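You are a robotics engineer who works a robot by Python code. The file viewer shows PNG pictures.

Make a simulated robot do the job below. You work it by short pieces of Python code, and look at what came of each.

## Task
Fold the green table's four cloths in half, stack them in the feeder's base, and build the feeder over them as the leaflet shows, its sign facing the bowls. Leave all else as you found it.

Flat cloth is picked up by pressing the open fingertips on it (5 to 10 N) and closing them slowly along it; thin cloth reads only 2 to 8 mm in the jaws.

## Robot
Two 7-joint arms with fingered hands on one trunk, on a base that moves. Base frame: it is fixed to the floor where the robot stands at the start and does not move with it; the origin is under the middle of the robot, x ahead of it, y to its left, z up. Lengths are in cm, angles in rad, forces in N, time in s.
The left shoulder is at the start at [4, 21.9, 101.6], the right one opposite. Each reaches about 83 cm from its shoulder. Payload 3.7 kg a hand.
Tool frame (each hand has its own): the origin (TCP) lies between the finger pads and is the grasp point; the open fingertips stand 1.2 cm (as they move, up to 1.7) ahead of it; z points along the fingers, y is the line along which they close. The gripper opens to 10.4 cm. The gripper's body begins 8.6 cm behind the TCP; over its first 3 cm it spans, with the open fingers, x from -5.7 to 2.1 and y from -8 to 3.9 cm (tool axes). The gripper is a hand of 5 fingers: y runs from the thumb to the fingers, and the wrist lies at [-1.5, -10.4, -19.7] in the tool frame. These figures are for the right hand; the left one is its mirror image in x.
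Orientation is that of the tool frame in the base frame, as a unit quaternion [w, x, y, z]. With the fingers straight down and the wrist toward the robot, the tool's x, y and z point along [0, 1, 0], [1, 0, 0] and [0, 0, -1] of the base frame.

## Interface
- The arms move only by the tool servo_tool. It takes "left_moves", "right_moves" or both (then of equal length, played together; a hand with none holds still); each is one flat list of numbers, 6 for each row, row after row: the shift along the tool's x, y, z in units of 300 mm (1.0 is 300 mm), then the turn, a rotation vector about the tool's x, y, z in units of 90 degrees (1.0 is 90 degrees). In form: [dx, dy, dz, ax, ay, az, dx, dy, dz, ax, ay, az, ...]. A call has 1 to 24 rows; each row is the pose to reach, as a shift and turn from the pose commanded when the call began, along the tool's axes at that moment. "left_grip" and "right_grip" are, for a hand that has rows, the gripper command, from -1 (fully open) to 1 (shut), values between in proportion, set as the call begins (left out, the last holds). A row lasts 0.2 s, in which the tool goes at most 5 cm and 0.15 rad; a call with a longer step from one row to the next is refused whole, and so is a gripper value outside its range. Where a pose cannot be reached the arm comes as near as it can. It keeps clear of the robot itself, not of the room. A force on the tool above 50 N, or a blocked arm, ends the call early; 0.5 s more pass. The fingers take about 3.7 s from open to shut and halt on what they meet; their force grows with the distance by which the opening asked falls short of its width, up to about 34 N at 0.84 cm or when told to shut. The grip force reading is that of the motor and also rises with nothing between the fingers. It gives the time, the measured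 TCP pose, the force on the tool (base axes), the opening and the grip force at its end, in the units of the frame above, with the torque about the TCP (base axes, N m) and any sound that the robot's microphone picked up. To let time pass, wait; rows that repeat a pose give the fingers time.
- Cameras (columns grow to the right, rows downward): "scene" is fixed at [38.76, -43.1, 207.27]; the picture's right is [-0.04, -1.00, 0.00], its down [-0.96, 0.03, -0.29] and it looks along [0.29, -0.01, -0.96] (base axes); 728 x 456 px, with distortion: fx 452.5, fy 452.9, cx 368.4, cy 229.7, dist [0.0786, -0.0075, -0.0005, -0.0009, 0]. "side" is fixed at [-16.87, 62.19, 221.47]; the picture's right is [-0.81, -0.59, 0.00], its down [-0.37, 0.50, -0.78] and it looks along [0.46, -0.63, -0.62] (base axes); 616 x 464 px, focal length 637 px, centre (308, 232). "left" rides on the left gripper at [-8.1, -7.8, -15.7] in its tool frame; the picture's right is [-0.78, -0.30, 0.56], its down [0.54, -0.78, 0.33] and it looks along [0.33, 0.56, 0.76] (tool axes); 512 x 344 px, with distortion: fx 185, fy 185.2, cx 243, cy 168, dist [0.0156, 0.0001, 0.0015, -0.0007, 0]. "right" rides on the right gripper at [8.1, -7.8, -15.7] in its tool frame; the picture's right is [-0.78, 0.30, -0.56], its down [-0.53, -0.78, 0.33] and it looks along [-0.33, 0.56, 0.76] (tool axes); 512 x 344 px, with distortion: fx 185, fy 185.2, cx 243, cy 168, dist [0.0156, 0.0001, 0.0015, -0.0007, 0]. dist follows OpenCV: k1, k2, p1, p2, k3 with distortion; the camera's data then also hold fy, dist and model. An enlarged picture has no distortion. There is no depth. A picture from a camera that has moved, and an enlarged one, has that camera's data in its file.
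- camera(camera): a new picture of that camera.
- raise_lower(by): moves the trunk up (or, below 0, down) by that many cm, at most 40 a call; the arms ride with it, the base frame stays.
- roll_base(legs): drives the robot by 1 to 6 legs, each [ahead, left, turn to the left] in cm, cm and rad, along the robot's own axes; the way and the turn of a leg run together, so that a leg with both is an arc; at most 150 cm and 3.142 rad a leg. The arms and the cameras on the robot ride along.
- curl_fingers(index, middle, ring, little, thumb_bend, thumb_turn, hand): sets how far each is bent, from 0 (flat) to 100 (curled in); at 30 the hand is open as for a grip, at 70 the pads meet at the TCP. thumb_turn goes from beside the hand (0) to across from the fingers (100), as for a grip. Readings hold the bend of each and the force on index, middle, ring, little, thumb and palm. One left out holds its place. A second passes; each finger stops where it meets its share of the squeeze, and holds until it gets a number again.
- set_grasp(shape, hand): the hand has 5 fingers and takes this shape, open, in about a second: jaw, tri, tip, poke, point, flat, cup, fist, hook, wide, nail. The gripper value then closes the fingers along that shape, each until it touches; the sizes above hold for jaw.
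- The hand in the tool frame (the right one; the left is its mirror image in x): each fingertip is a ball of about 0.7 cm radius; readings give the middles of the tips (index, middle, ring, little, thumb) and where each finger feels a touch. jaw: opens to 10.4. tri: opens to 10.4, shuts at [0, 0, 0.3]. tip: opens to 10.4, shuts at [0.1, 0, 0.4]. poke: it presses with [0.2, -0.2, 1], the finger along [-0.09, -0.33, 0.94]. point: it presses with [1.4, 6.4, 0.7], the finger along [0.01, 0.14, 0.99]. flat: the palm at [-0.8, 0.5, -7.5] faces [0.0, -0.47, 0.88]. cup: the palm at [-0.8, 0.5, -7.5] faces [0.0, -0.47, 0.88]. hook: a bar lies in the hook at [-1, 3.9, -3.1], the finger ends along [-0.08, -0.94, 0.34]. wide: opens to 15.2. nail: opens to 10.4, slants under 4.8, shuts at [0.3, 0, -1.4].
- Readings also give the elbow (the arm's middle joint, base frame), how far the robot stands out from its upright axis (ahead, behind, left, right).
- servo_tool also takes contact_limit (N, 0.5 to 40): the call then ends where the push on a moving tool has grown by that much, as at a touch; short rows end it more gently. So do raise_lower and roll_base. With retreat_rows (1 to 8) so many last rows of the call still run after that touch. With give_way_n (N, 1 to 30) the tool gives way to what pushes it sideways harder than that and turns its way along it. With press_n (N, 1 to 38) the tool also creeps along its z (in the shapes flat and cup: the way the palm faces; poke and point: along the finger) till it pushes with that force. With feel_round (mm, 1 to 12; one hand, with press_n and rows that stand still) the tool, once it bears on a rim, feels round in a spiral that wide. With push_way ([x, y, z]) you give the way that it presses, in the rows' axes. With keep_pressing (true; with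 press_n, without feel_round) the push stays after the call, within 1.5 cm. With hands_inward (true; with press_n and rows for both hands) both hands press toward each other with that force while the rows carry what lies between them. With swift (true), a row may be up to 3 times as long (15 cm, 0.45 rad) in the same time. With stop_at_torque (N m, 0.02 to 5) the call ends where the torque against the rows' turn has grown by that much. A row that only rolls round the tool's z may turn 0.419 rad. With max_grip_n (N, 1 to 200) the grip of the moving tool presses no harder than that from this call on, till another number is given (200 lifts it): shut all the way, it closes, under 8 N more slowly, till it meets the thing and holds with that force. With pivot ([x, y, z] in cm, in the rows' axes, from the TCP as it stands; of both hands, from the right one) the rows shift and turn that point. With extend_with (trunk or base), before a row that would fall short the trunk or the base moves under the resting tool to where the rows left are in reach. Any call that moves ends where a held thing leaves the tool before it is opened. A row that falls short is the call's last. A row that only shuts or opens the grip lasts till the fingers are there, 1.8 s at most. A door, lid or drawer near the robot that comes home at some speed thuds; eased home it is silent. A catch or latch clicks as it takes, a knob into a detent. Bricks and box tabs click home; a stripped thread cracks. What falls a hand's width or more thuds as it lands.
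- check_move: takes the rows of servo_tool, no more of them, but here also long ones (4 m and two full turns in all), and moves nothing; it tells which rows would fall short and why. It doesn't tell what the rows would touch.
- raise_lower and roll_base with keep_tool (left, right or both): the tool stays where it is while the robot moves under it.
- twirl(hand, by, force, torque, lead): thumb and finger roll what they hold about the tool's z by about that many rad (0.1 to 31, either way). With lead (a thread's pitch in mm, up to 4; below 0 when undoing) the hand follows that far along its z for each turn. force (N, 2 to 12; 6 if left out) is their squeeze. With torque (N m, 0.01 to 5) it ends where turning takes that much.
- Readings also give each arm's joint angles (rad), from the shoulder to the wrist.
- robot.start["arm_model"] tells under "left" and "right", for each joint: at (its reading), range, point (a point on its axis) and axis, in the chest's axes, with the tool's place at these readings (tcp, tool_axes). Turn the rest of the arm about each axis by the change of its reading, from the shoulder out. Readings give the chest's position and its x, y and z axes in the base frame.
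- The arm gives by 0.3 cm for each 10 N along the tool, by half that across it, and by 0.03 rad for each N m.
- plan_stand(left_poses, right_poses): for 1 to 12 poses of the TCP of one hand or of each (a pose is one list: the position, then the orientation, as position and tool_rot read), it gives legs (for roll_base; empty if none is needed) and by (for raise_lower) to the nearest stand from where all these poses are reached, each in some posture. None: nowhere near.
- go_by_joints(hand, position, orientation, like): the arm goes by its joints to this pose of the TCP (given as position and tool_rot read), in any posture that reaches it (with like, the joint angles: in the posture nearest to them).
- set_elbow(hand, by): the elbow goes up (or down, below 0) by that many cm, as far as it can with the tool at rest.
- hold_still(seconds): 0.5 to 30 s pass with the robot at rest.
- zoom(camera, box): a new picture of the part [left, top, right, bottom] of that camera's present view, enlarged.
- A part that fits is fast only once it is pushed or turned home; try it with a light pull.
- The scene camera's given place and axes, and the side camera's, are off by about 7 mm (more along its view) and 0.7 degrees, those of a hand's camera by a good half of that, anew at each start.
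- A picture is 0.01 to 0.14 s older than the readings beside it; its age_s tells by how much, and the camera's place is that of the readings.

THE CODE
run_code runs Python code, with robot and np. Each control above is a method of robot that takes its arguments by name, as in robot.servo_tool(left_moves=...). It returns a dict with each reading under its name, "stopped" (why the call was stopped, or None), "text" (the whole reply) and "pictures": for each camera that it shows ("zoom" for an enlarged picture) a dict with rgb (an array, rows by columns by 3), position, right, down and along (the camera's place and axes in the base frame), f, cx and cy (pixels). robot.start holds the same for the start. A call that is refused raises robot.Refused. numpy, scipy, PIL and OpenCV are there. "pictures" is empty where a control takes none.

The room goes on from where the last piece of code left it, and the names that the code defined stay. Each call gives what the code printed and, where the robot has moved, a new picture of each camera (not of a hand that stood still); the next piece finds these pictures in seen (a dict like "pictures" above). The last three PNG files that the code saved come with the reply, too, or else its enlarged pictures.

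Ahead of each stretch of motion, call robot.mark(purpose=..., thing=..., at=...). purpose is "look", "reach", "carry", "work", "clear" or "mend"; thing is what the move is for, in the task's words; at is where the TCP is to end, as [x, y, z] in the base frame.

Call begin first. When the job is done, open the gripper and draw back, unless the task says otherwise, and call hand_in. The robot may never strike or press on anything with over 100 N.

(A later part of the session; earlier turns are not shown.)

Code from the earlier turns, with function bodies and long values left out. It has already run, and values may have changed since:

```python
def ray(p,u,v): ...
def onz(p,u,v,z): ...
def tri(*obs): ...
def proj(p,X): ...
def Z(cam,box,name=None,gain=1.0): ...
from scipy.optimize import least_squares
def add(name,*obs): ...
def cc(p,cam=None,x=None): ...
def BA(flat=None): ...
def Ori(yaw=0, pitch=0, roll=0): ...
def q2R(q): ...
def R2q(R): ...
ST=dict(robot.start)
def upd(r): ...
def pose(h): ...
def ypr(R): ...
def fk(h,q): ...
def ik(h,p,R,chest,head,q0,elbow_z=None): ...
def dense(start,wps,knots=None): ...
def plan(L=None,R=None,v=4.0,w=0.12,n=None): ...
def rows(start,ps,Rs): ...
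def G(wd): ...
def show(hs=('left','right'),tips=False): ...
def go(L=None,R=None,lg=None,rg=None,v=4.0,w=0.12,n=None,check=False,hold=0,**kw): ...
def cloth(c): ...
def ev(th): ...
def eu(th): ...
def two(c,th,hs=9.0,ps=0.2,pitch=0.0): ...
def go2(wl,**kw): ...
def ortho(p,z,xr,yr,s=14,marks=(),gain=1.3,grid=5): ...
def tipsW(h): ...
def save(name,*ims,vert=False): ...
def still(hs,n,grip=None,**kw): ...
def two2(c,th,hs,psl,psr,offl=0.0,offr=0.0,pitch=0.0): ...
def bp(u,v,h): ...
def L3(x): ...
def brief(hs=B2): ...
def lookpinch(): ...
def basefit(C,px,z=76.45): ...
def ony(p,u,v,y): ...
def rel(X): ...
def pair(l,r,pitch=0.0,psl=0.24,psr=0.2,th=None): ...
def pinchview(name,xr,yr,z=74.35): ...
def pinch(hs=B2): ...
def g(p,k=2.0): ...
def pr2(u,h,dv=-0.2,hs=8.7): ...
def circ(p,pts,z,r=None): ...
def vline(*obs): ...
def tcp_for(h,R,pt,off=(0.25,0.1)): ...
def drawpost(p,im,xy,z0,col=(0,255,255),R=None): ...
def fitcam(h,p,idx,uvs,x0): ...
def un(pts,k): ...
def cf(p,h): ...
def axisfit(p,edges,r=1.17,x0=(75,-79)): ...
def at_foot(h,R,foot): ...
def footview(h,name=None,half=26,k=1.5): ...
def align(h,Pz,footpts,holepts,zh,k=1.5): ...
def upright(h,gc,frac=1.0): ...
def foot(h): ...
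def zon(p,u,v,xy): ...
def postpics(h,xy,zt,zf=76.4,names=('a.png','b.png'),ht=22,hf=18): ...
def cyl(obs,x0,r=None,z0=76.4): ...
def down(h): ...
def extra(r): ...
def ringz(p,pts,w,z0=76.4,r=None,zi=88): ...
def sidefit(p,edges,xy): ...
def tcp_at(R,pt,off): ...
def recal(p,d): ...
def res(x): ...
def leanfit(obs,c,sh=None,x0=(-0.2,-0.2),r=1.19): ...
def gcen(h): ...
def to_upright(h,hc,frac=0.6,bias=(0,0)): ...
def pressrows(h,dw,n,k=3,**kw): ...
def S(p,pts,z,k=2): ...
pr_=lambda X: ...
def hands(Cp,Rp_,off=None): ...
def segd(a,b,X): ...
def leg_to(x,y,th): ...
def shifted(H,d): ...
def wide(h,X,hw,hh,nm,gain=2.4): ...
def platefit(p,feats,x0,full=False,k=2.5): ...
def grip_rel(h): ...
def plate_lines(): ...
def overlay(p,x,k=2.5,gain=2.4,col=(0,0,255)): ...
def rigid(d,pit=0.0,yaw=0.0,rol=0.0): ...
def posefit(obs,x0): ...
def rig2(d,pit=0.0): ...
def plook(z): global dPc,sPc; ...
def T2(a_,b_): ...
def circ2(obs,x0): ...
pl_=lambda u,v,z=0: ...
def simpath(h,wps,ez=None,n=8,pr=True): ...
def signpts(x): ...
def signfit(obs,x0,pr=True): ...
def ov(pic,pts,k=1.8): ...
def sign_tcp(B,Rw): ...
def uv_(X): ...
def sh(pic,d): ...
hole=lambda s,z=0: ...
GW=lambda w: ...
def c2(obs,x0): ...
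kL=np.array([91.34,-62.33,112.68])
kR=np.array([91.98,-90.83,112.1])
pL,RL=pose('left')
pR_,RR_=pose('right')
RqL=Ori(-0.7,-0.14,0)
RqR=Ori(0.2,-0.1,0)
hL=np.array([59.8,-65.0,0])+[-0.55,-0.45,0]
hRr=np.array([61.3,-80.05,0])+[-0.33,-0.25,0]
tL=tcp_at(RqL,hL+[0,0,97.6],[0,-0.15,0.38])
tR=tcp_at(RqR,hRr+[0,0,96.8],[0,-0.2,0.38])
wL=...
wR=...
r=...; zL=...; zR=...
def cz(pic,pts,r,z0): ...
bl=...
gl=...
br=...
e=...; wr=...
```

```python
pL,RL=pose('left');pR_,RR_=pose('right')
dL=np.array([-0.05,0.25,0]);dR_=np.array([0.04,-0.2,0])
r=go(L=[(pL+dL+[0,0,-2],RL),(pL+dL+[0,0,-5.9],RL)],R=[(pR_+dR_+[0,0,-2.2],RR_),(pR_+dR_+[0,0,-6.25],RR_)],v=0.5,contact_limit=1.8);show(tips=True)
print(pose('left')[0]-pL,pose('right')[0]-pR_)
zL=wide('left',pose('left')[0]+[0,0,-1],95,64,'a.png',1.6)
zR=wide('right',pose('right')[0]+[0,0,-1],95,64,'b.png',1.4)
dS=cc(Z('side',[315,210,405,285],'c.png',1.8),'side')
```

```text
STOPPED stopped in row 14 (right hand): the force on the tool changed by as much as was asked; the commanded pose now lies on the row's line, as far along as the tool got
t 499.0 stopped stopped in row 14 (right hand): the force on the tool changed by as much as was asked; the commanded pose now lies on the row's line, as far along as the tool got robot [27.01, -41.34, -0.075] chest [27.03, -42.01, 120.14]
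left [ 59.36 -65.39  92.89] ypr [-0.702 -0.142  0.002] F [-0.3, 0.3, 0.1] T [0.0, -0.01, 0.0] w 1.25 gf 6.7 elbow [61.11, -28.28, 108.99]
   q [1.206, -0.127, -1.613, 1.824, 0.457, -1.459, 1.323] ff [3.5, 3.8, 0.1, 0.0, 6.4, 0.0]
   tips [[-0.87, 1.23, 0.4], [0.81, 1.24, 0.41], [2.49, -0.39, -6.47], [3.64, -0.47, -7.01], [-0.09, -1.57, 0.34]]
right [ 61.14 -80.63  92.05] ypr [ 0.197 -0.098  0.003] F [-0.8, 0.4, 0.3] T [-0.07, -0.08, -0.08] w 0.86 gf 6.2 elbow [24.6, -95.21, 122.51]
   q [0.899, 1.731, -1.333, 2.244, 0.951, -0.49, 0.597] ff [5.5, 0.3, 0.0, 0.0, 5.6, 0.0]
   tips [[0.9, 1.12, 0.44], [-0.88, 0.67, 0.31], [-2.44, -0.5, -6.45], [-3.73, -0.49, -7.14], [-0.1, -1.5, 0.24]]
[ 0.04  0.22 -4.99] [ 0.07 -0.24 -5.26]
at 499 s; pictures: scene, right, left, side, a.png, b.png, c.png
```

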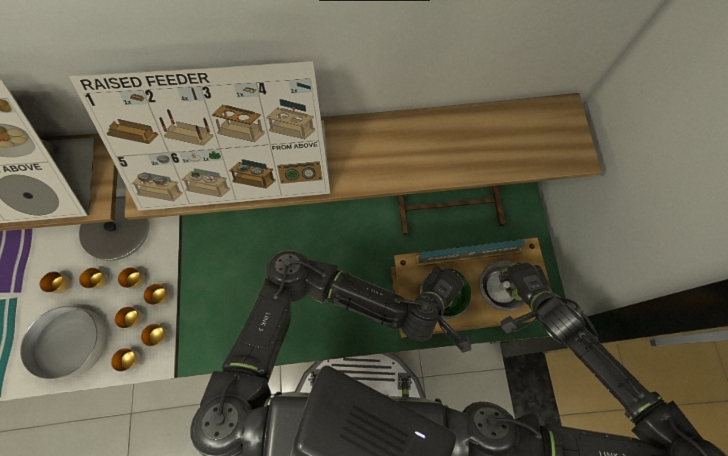

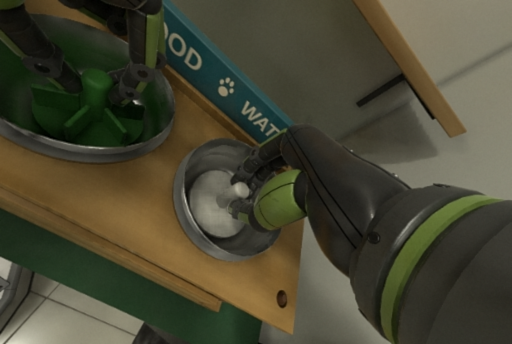

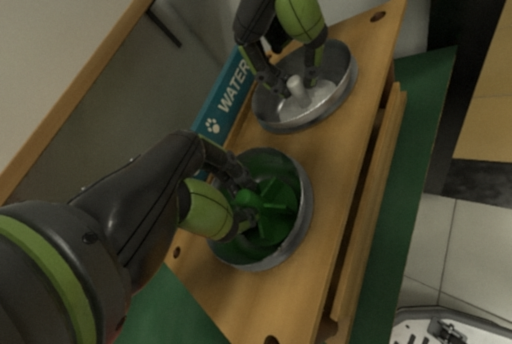

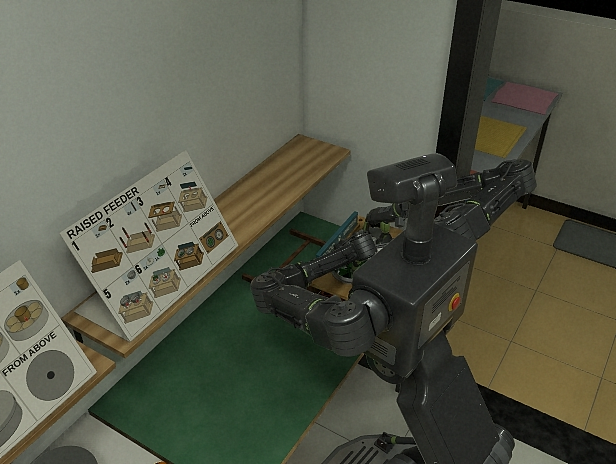

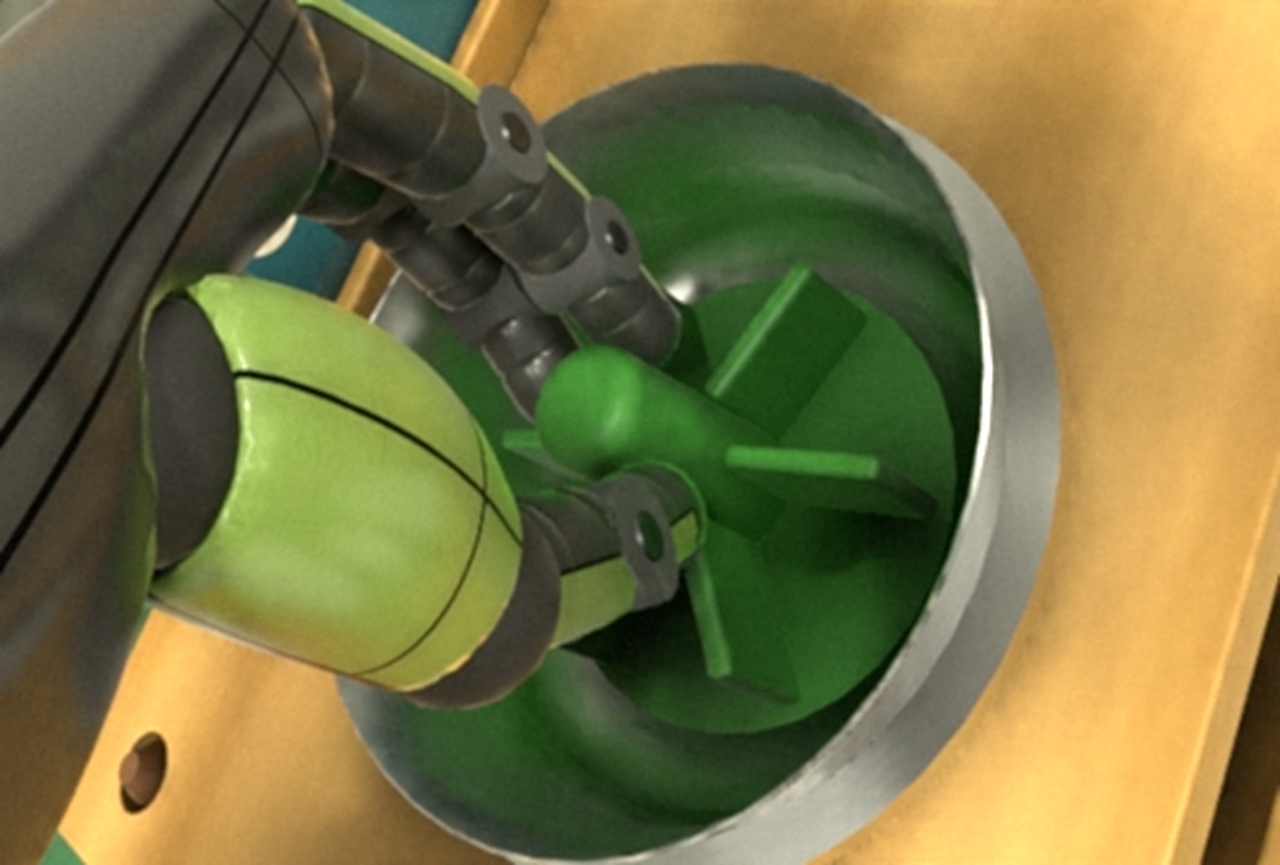

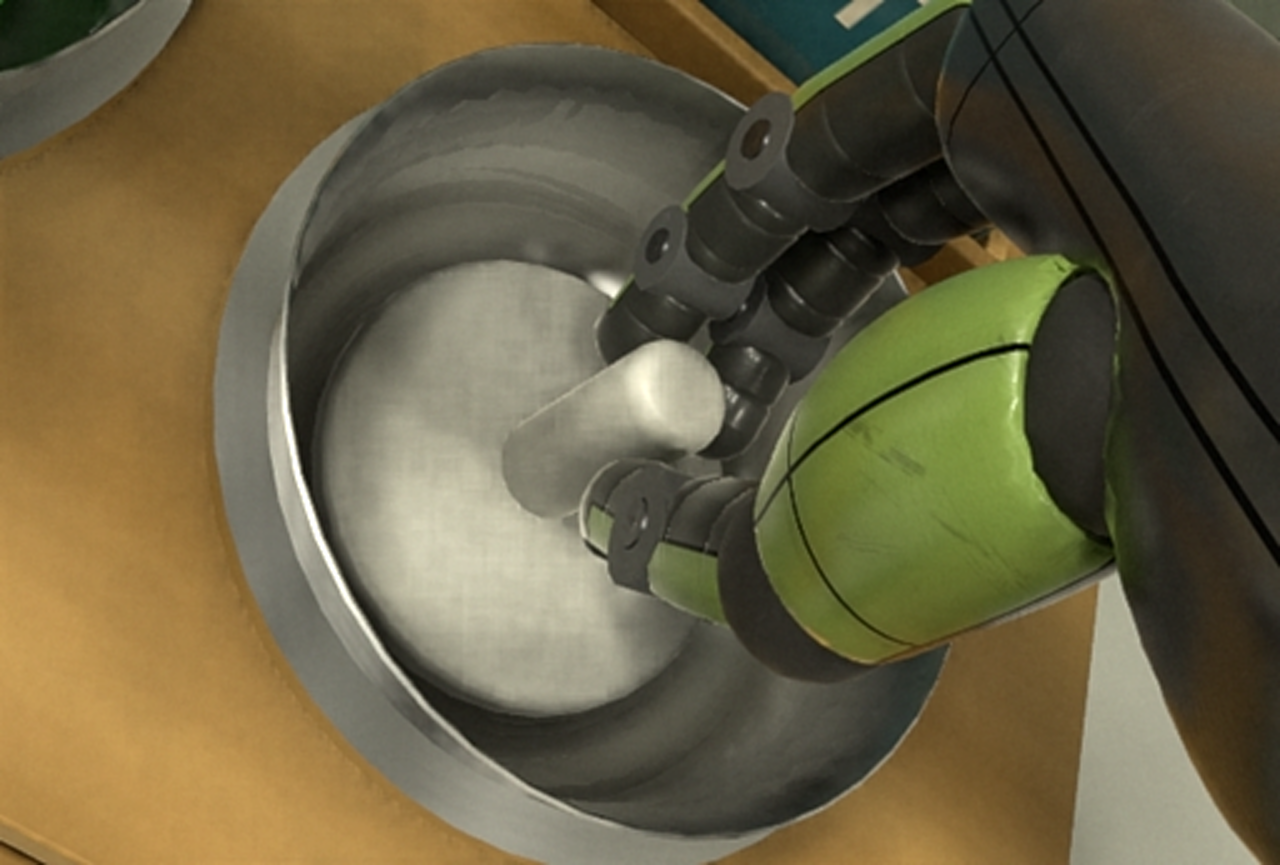

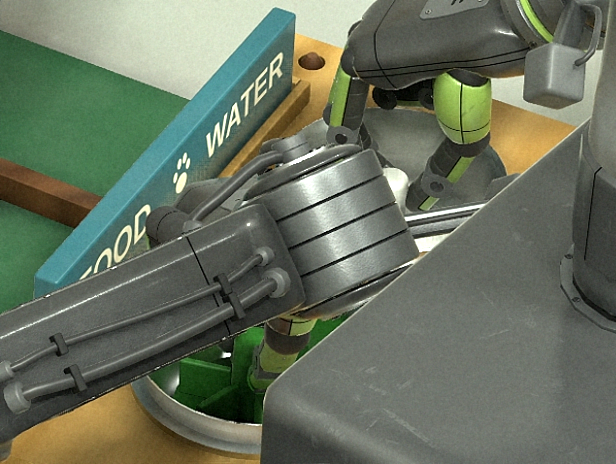

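```python
pL2,RL=pose('left')
r=go(L=[(pL2+[0,0,-0.7],RL)],v=0.2,contact_limit=1.6);show(tips=True);print(pose('left')[0]-pL2)
```

```text
STOPPED stopped in row 4 (left hand): the force on the tool changed by as much as was asked; the commanded pose now lies on the row's line, as far along as the tool got
t 500.4 stopped stopped in row 4 (left hand): the force on the tool changed by as much as was asked; the commanded pose now lies on the row's line, as far along as the tool got robot [27.01, -41.34, -0.075] chest [26.99, -41.97, 120.15]
left [ 59.3  -65.38  92.72] ypr [-0.702 -0.143 -0.   ] F [-0.3, 0.0, 1.5] T [0.02, -0.03, 0.03] w 1.25 gf 6.5 elbow [61.01, -28.29, 108.79]
   q [1.201, -0.127, -1.616, 1.822, 0.452, -1.457, 1.325] ff [3.5, 3.9, 0.0, 0.1, 6.3, 0.0]
   tips [[-0.87, 1.23, 0.4], [0.81, 1.24, 0.41], [2.49, -0.39, -6.47], [3.64, -0.47, -7.01], [-0.09, -1.57, 0.34]]
right [ 61.14 -80.6   92.11] ypr [ 0.197 -0.098  0.003] F [-0.7, 0.6, -0.1] T [-0.07, -0.08, -0.08] w 0.88 gf 7.2 elbow [24.6, -95.21, 122.51]
   q [0.899, 1.731, -1.333, 2.244, 0.951, -0.49, 0.597] ff [5.9, 1.1, 0.0, 0.0, 6.4, 0.1]
   tips [[0.92, 1.2, 0.39], [-0.88, 0.67, 0.31], [-2.44, -0.5, -6.45], [-3.73, -0.49, -7.14], [-0.1, -1.5, 0.24]]
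[-0.06  0.01 -0.17]
at 500 s; pictures: scene, side
```

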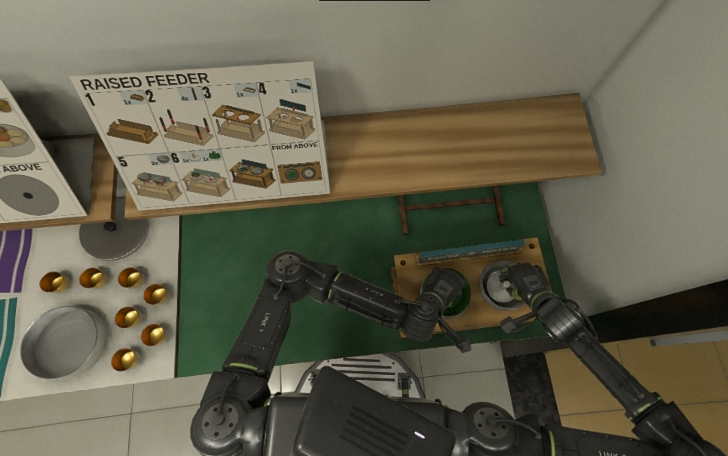

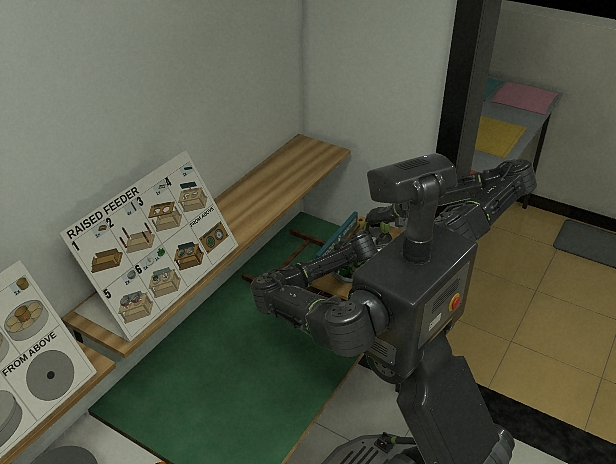

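```python
pL,RL=pose('left');pR_,RR_=pose('right')
robot.mark(purpose='clear',thing='inserts',at=[float(x) for x in pL+[-3,3,13]])
r=go(L=[(pL+[0,0,0.15],RL)],R=[(pR_+[0,0,0.05],RR_)],n=1,hold=4,lg=G(3.3),rg=G(3.3));show(tips=True)
if min(ST['left_width'],ST['right_width'])>2.7:
    r=go(L=[(pL+[0,0,4.5],RL),(pL+[-3,5,13],RL)],R=[(pR_+[0,0,4.5],RR_),(pR_+[-1,-1,13],RR_)],v=2.5);show()
zL=wide('left',pl_(0,0,-4),130,87,'a.png',1.5)
zR=wide('right',pl_(0,0,-4),150,101,'b.png',1.4)
sS=cc(Z('scene',[385,225,565,345],'c.png',1.6),'scene')
```

```text
t 501.8 stopped None robot [27.01, -41.34, -0.075] chest [26.99, -41.97, 120.15]
left [ 59.3  -65.36  92.84] ypr [-0.702 -0.143 -0.   ] F [-0.4, 0.0, 0.5] T [0.03, -0.02, 0.03] w 3.3 gf 0.1 elbow [61.1, -28.3, 108.89]
   q [1.203, -0.127, -1.613, 1.824, 0.454, -1.461, 1.325] ff [0.0, 0.0, 0.0, 0.0, 0.0, 0.0]
   tips [[-0.91, 2.44, 0.4], [0.74, 2.37, 0.45], [2.54, -0.66, -5.63], [3.71, -0.81, -6.3], [0.01, -2.51, 0.29]]
right [ 61.14 -80.63  92.2 ] ypr [ 0.197 -0.098  0.003] F [-0.5, 0.4, 0.1] T [-0.05, -0.06, -0.07] w 3.34 gf 0.2 elbow [24.6, -95.1, 122.6]
   q [0.899, 1.733, -1.332, 2.244, 0.955, -0.49, 0.593] ff [0.0, 0.0, 0.1, 0.0, 0.0, 0.0]
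   tips [[0.79, 2.42, 0.32], [-0.86, 2.37, 0.44], [-2.46, -0.65, -5.57], [-3.58, -0.89, -6.21], [-0.04, -2.51, 0.24]]
t 504.1 stopped None robot [27.01, -41.34, -0.075] chest [26.95, -41.93, 120.08]
left [ 56.32 -60.42 105.76] ypr [-0.702 -0.139  0.004] F [-0.7, -0.1, 0.8] T [0.03, -0.05, 0.04] w 3.3 gf 0.1 elbow [63.41, -26.19, 124.2]
   q [1.698, -0.054, -1.513, 2.094, 0.918, -1.527, 1.552] ff [0.0, 0.0, 0.1, 0.1, 0.0, 0.0]
right [ 60.1  -81.6  105.03] ypr [ 0.197 -0.098  0.003] F [-0.4, 0.5, 0.2] T [-0.07, -0.04, -0.07] w 3.34 gf 0.0 elbow [20.19, -93.79, 125.31]
   q [1.04, 1.89, -1.004, 2.29, 1.569, -0.778, 0.237] ff [0.0, 0.0, 0.0, 0.1, 0.1, 0.0]
at 504 s; pictures: scene, right, left, side, a.png, b.png, c.png
```

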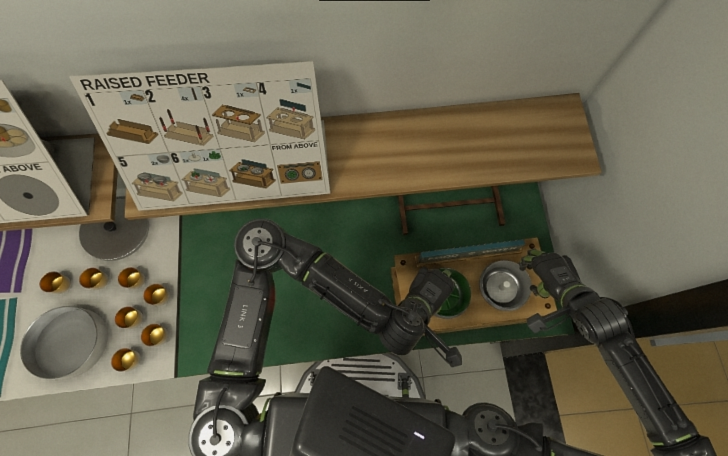

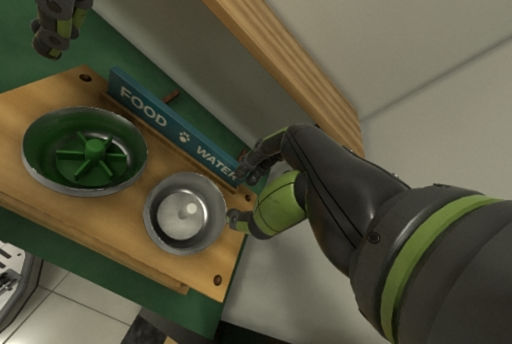

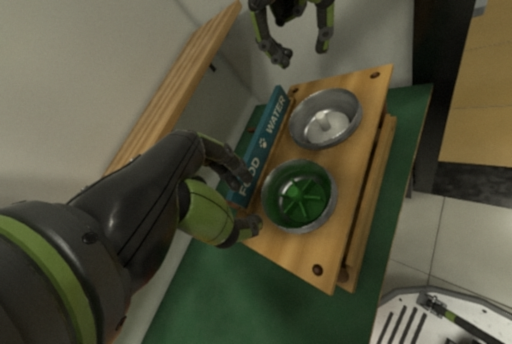

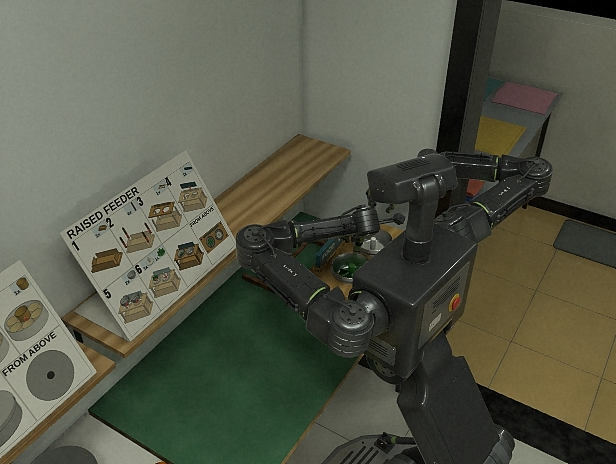

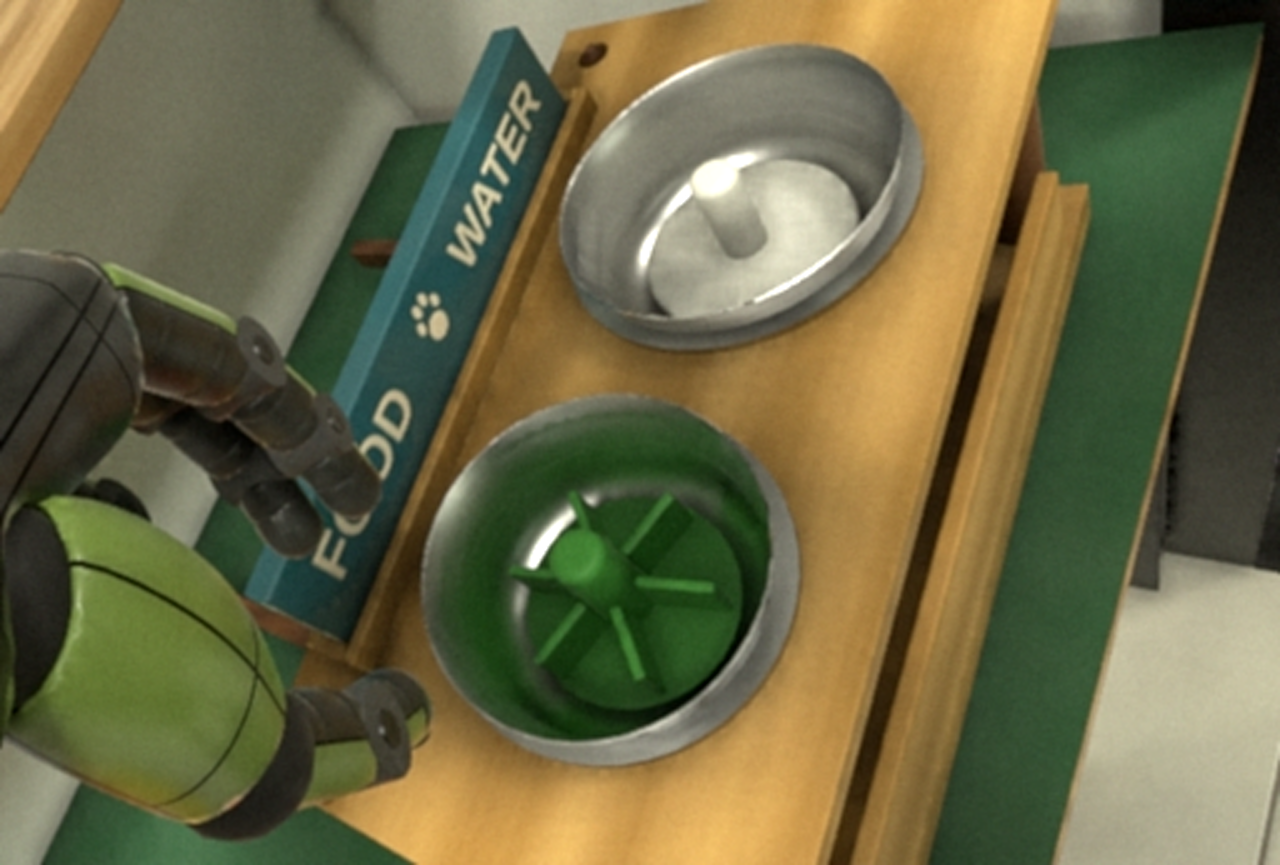

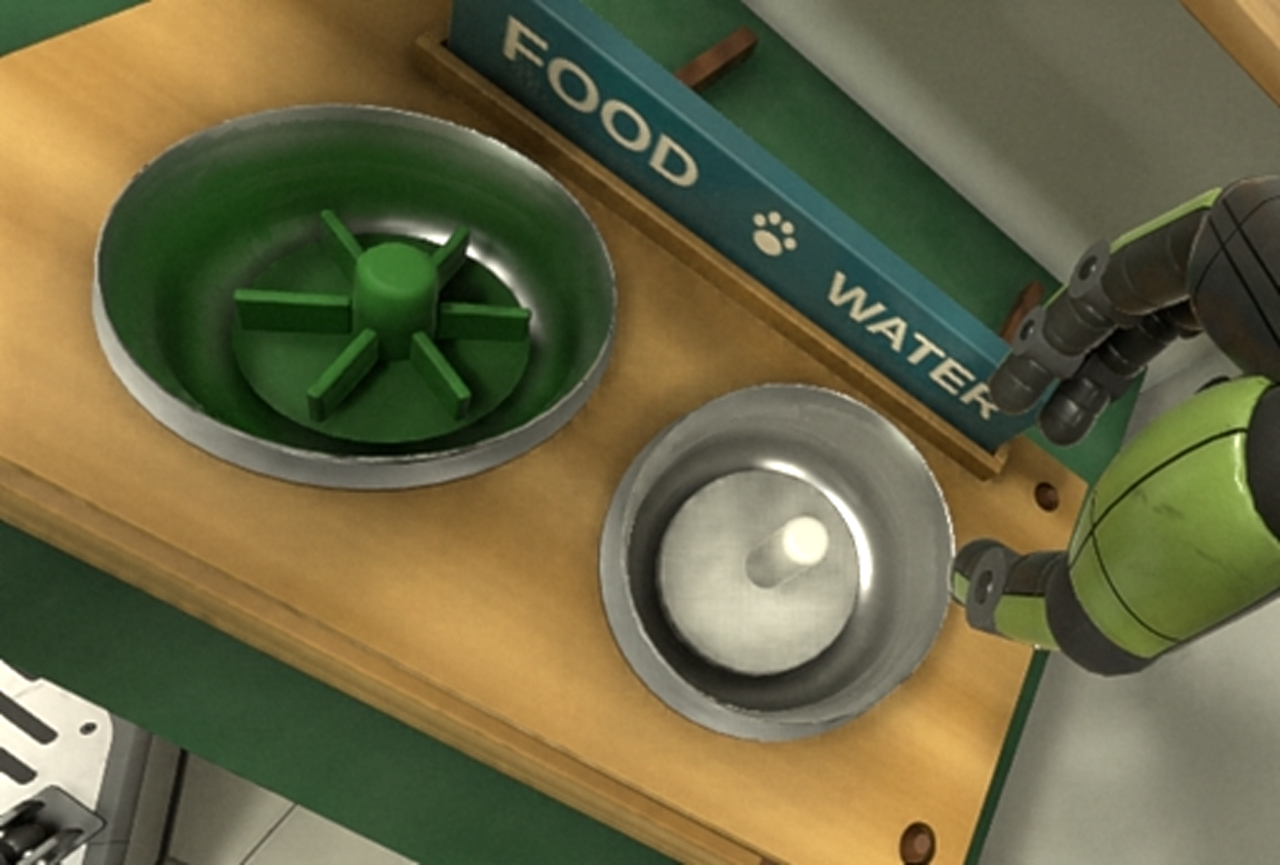

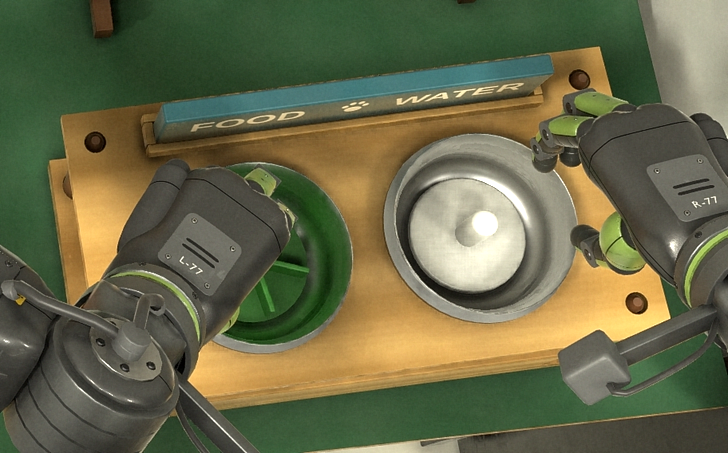

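```python
pL,RL=pose('left');pR_,RR_=pose('right')
robot.mark(purpose='clear',thing='feeder',at=[float(x) for x in pR_+[-22,7,4]])
r=go(L=[(pL+[-1,4,4],RL)],R=[(pR_+[-1,0,4],RR_)],lg=-1,rg=-1,n=11)
if not r['stopped']:
    r=upd(robot.roll_base(legs=[[-22.0,5.0,0.0]]))
show()
sS=cc(Z('scene',[385,225,565,345],'a.png',1.6),'scene')
dS=cc(Z('side',[285,200,425,325],'b.png',1.9),'side')
zL=wide('left',pl_(0,0,-8),90,60,'c.png',1.9)
```

```text
t 509.0 stopped None robot [5.37, -34.78, -0.085] chest [5.32, -35.07, 120.04]
left [ 33.63 -49.74 109.77] ypr [-0.709 -0.14   0.006] F [-0.5, 0.3, 0.7] T [0.01, -0.02, 0.02] w 9.62 gf 0.1 elbow [41.81, -16.11, 128.1]
   q [1.817, 0.054, -1.428, 2.218, 1.073, -1.543, 1.574] ff [0.0, 0.0, 0.1, 0.1, 0.0, 0.0]
right [ 37.26 -74.89 109.14] ypr [ 0.193 -0.098  0.003] F [-0.2, 0.3, 0.3] T [-0.04, -0.02, -0.05] w 10.38 gf 0.0 elbow [-2.71, -86.59, 125.6]
   q [1.091, 1.92, -0.894, 2.285, 1.705, -0.897, 0.195] ff [0.0, 0.0, 0.1, 0.0, 0.0, 0.1]
at 510 s; pictures: scene, right, left, side, a.png, b.png, c.png
```

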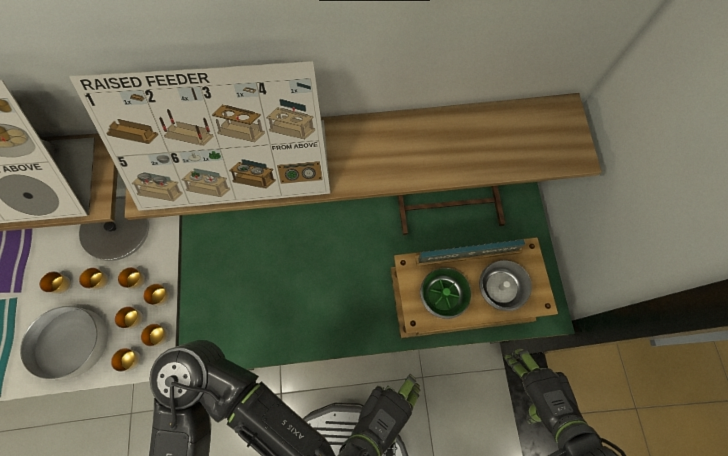

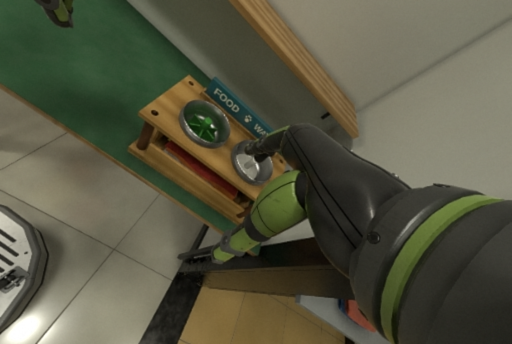

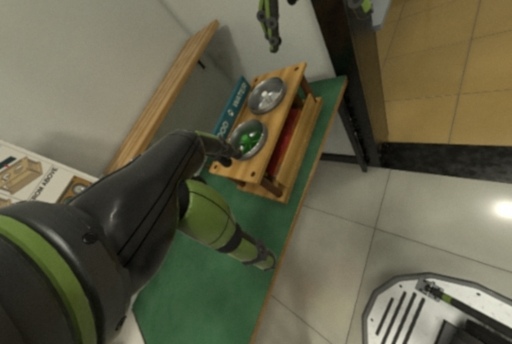

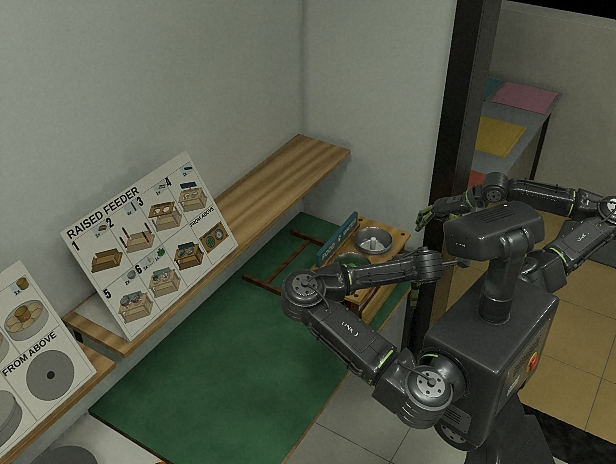

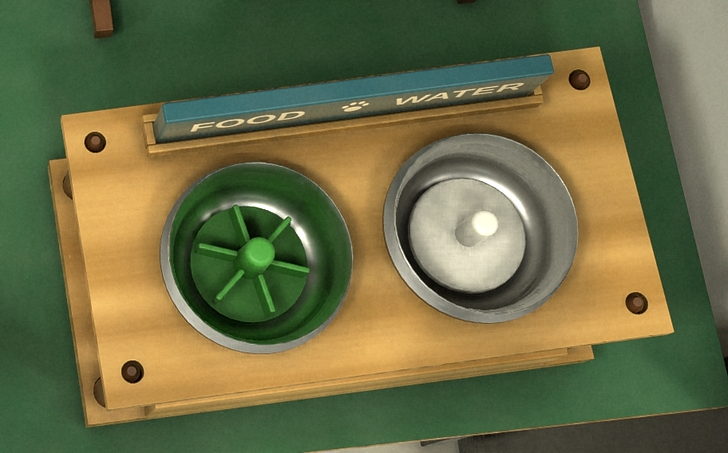

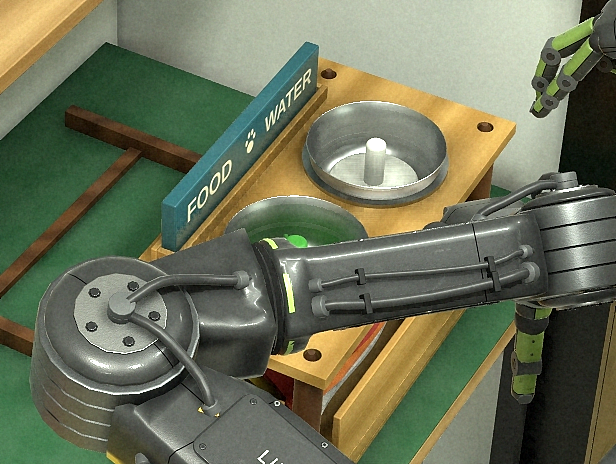

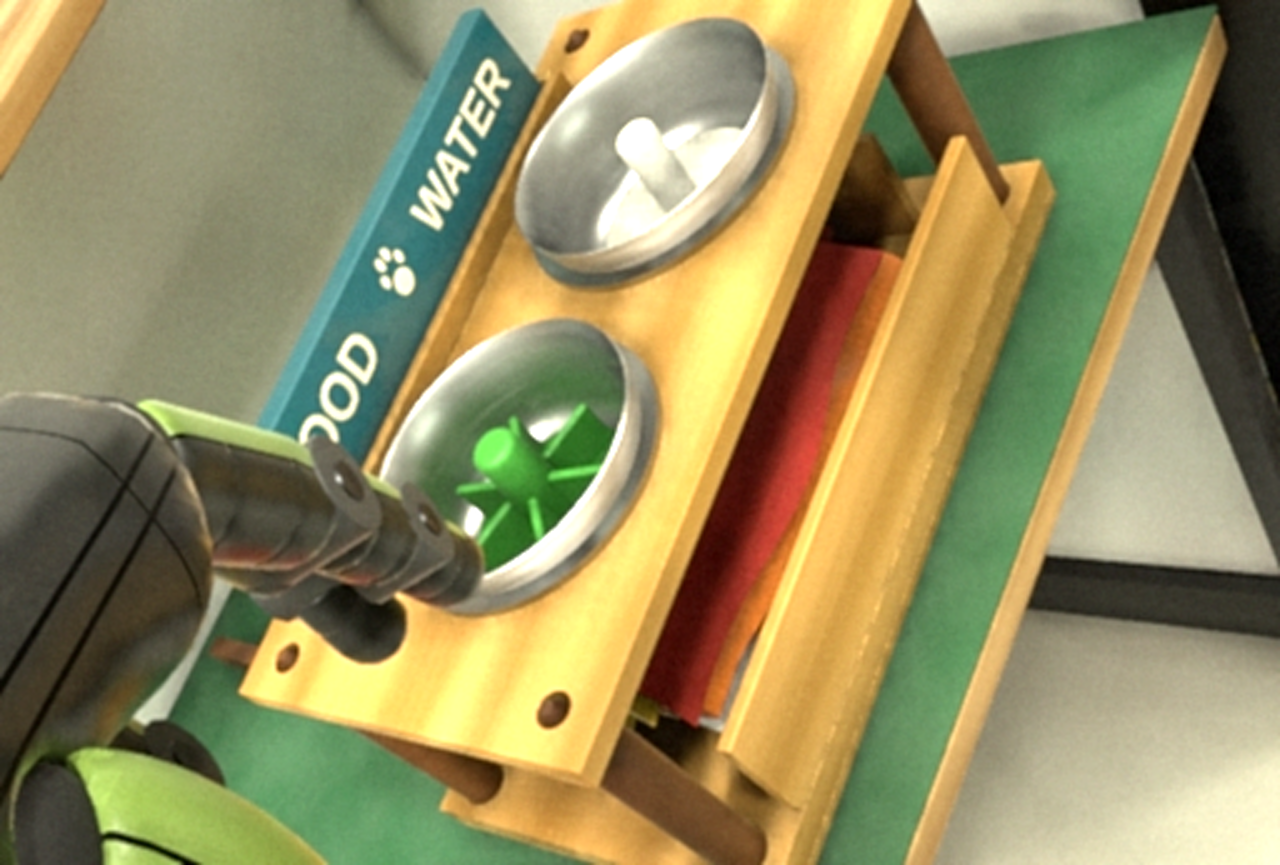

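```python
for nm,a,b in [('sign TNL',(165,124),(178,208)),('sign TNR',(554,74),(319,50)),('plate NR',(675,334),(517,122)),('plate NL',(106,408),(325,392)),('white knob',(484,223),(376,145))]:
    X,e=tri((sS,*a),(dS,*b));print(nm,uv_(X),e)
ps=robot.camera(camera='scene')['pictures']['scene'];pd=robot.camera(camera='side')['pictures']['side']
s0=robot.start['pictures']['scene'];d0=robot.start['pictures']['side']
save('a.png',g(s0,1.3),g(ps,1.3),vert=True);save('b.png',g(d0,1.3),g(pd,1.3))
zR=wide('right',pl_(-3,3,-8),90,60,'c.png',1.7)
```

```text
sign TNL [ 6.69 12.99  6.13] [0.05, 0.05]
sign TNR [  7.03 -13.06   5.41] [0.03, 0.03]
plate NR [-10.08 -18.87   0.11] [0.03, 0.03]
plate NL [-10.    18.76  -1.54] [0.11, 0.11]
white knob [-1.55 -7.45  1.91] [0.01, 0.01]
at 512 s; pictures: a.png, b.png, c.png
```

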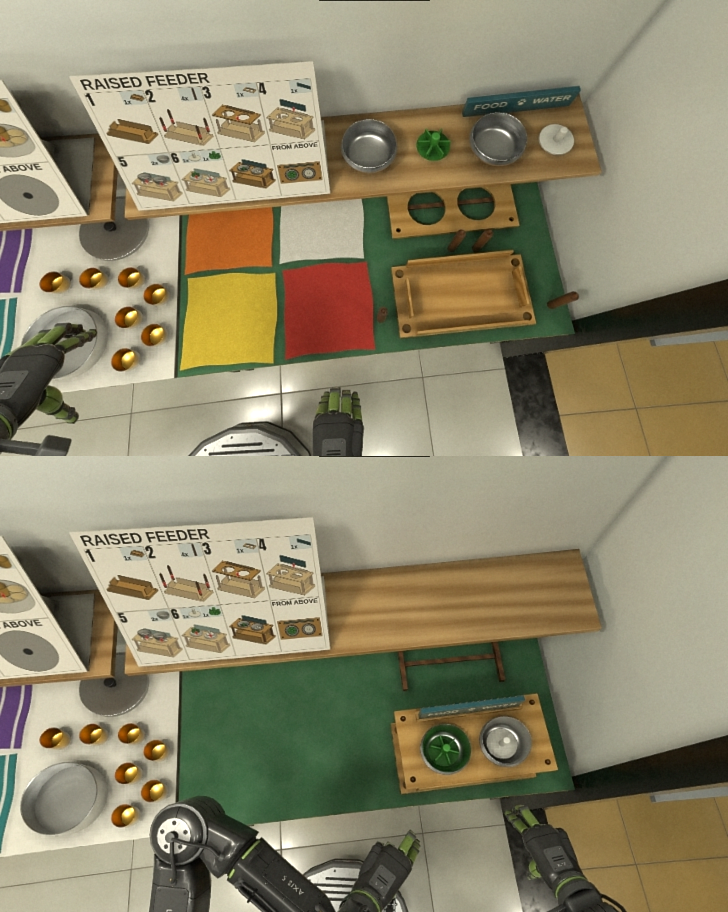

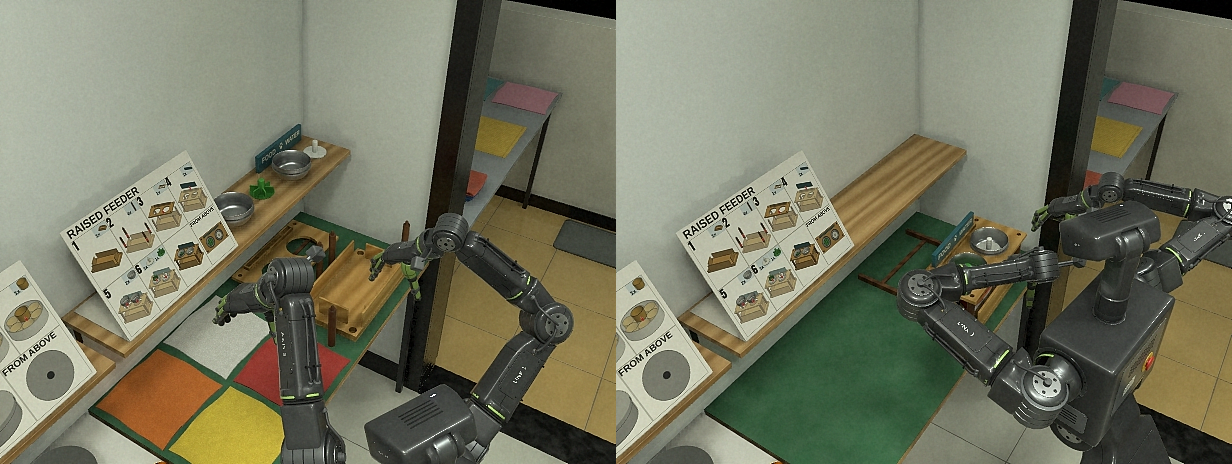

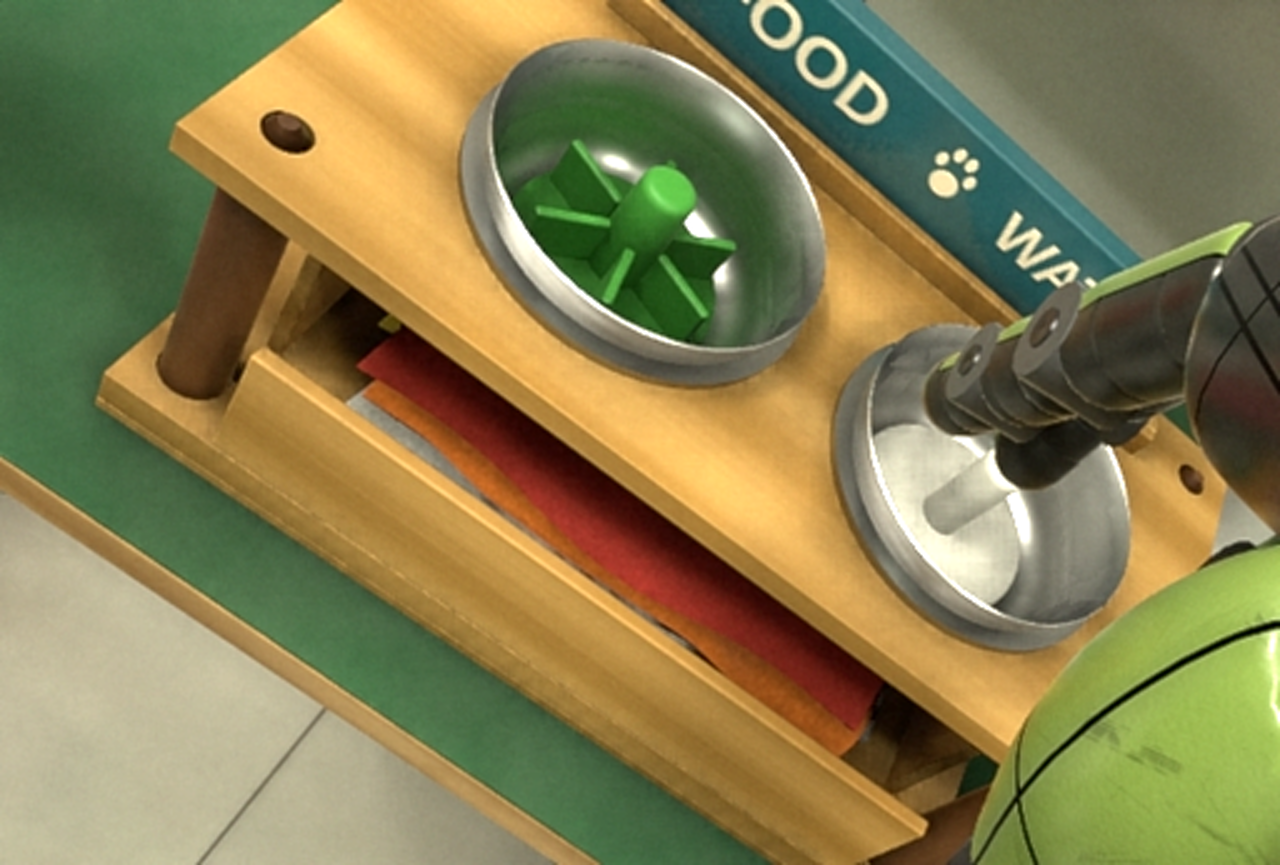

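```python
s2=cc(Z('scene',[506,230,538,256]),'scene');d2=cc(Z('side',[342,204,372,230]),'side')
s3=cc(Z('scene',[396,312,428,338]),'scene');d3=cc(Z('side',[345,290,375,316]),'side')
save('a.png',g(s2,1.6),g(s3,1.6));save('b.png',g(d2,1.9),g(d3,1.9))
for nm,X,a,b in [('TNR',pl_(6.85,-12.8,6.1),s2,d2),('TFR',pl_(8.1,-12.8,6.1),s2,d2),('plate NL top',pl_(-10.1,18.9,0),s3,d3)]:
    print(nm,proj(a,X)[0].round(),proj(b,X)[0].round())
```

```text
TNR [412. 252.] [329. 158.]
TFR [393. 175.] [275. 140.]
plate NL top [271. 358.] [301. 219.]
at 515 s; pictures: a.png, b.png
```

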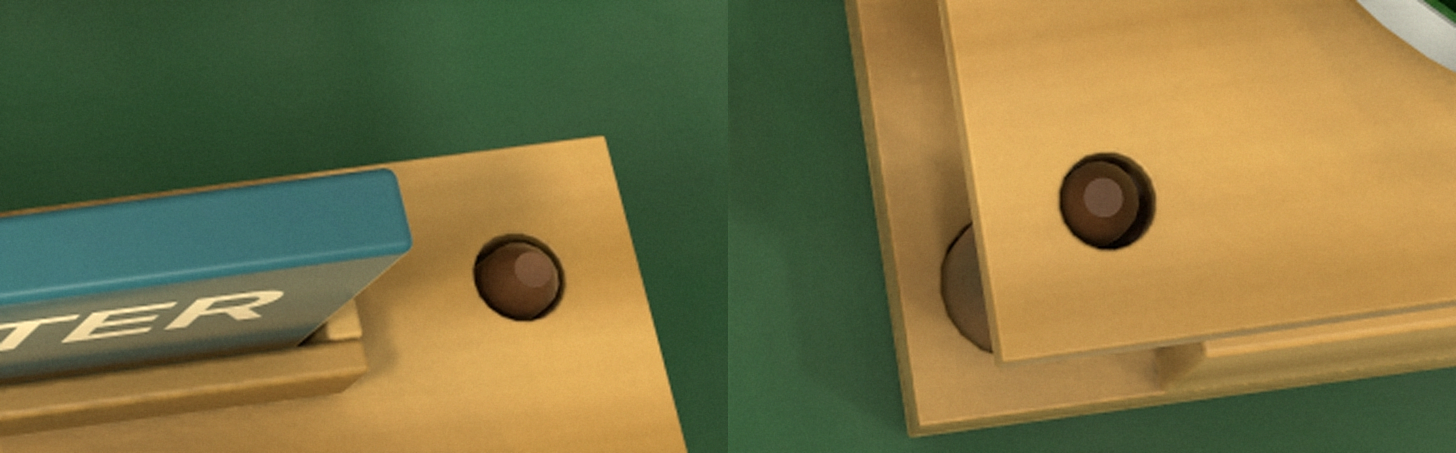

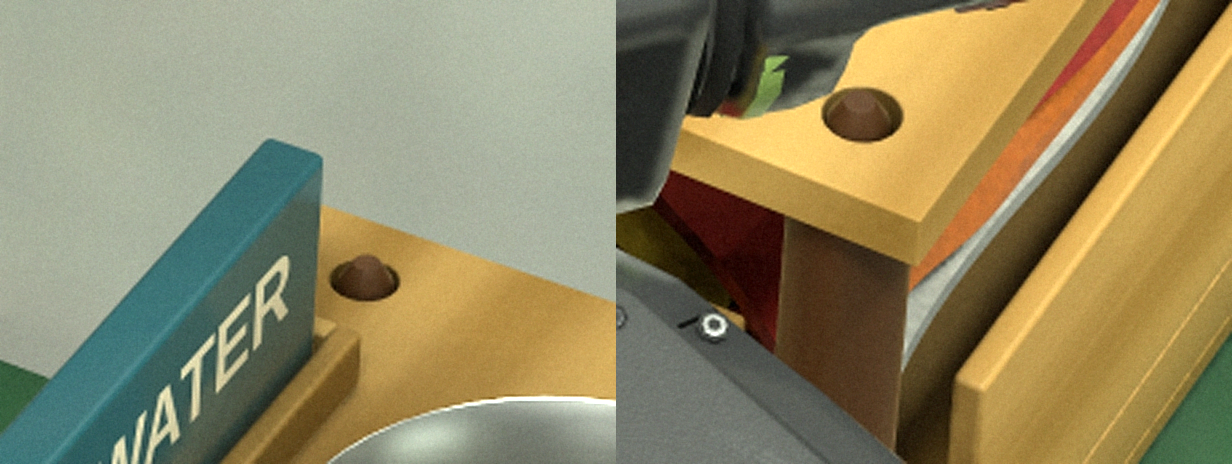

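Request:
hand_in()

```text
Handed in.
```

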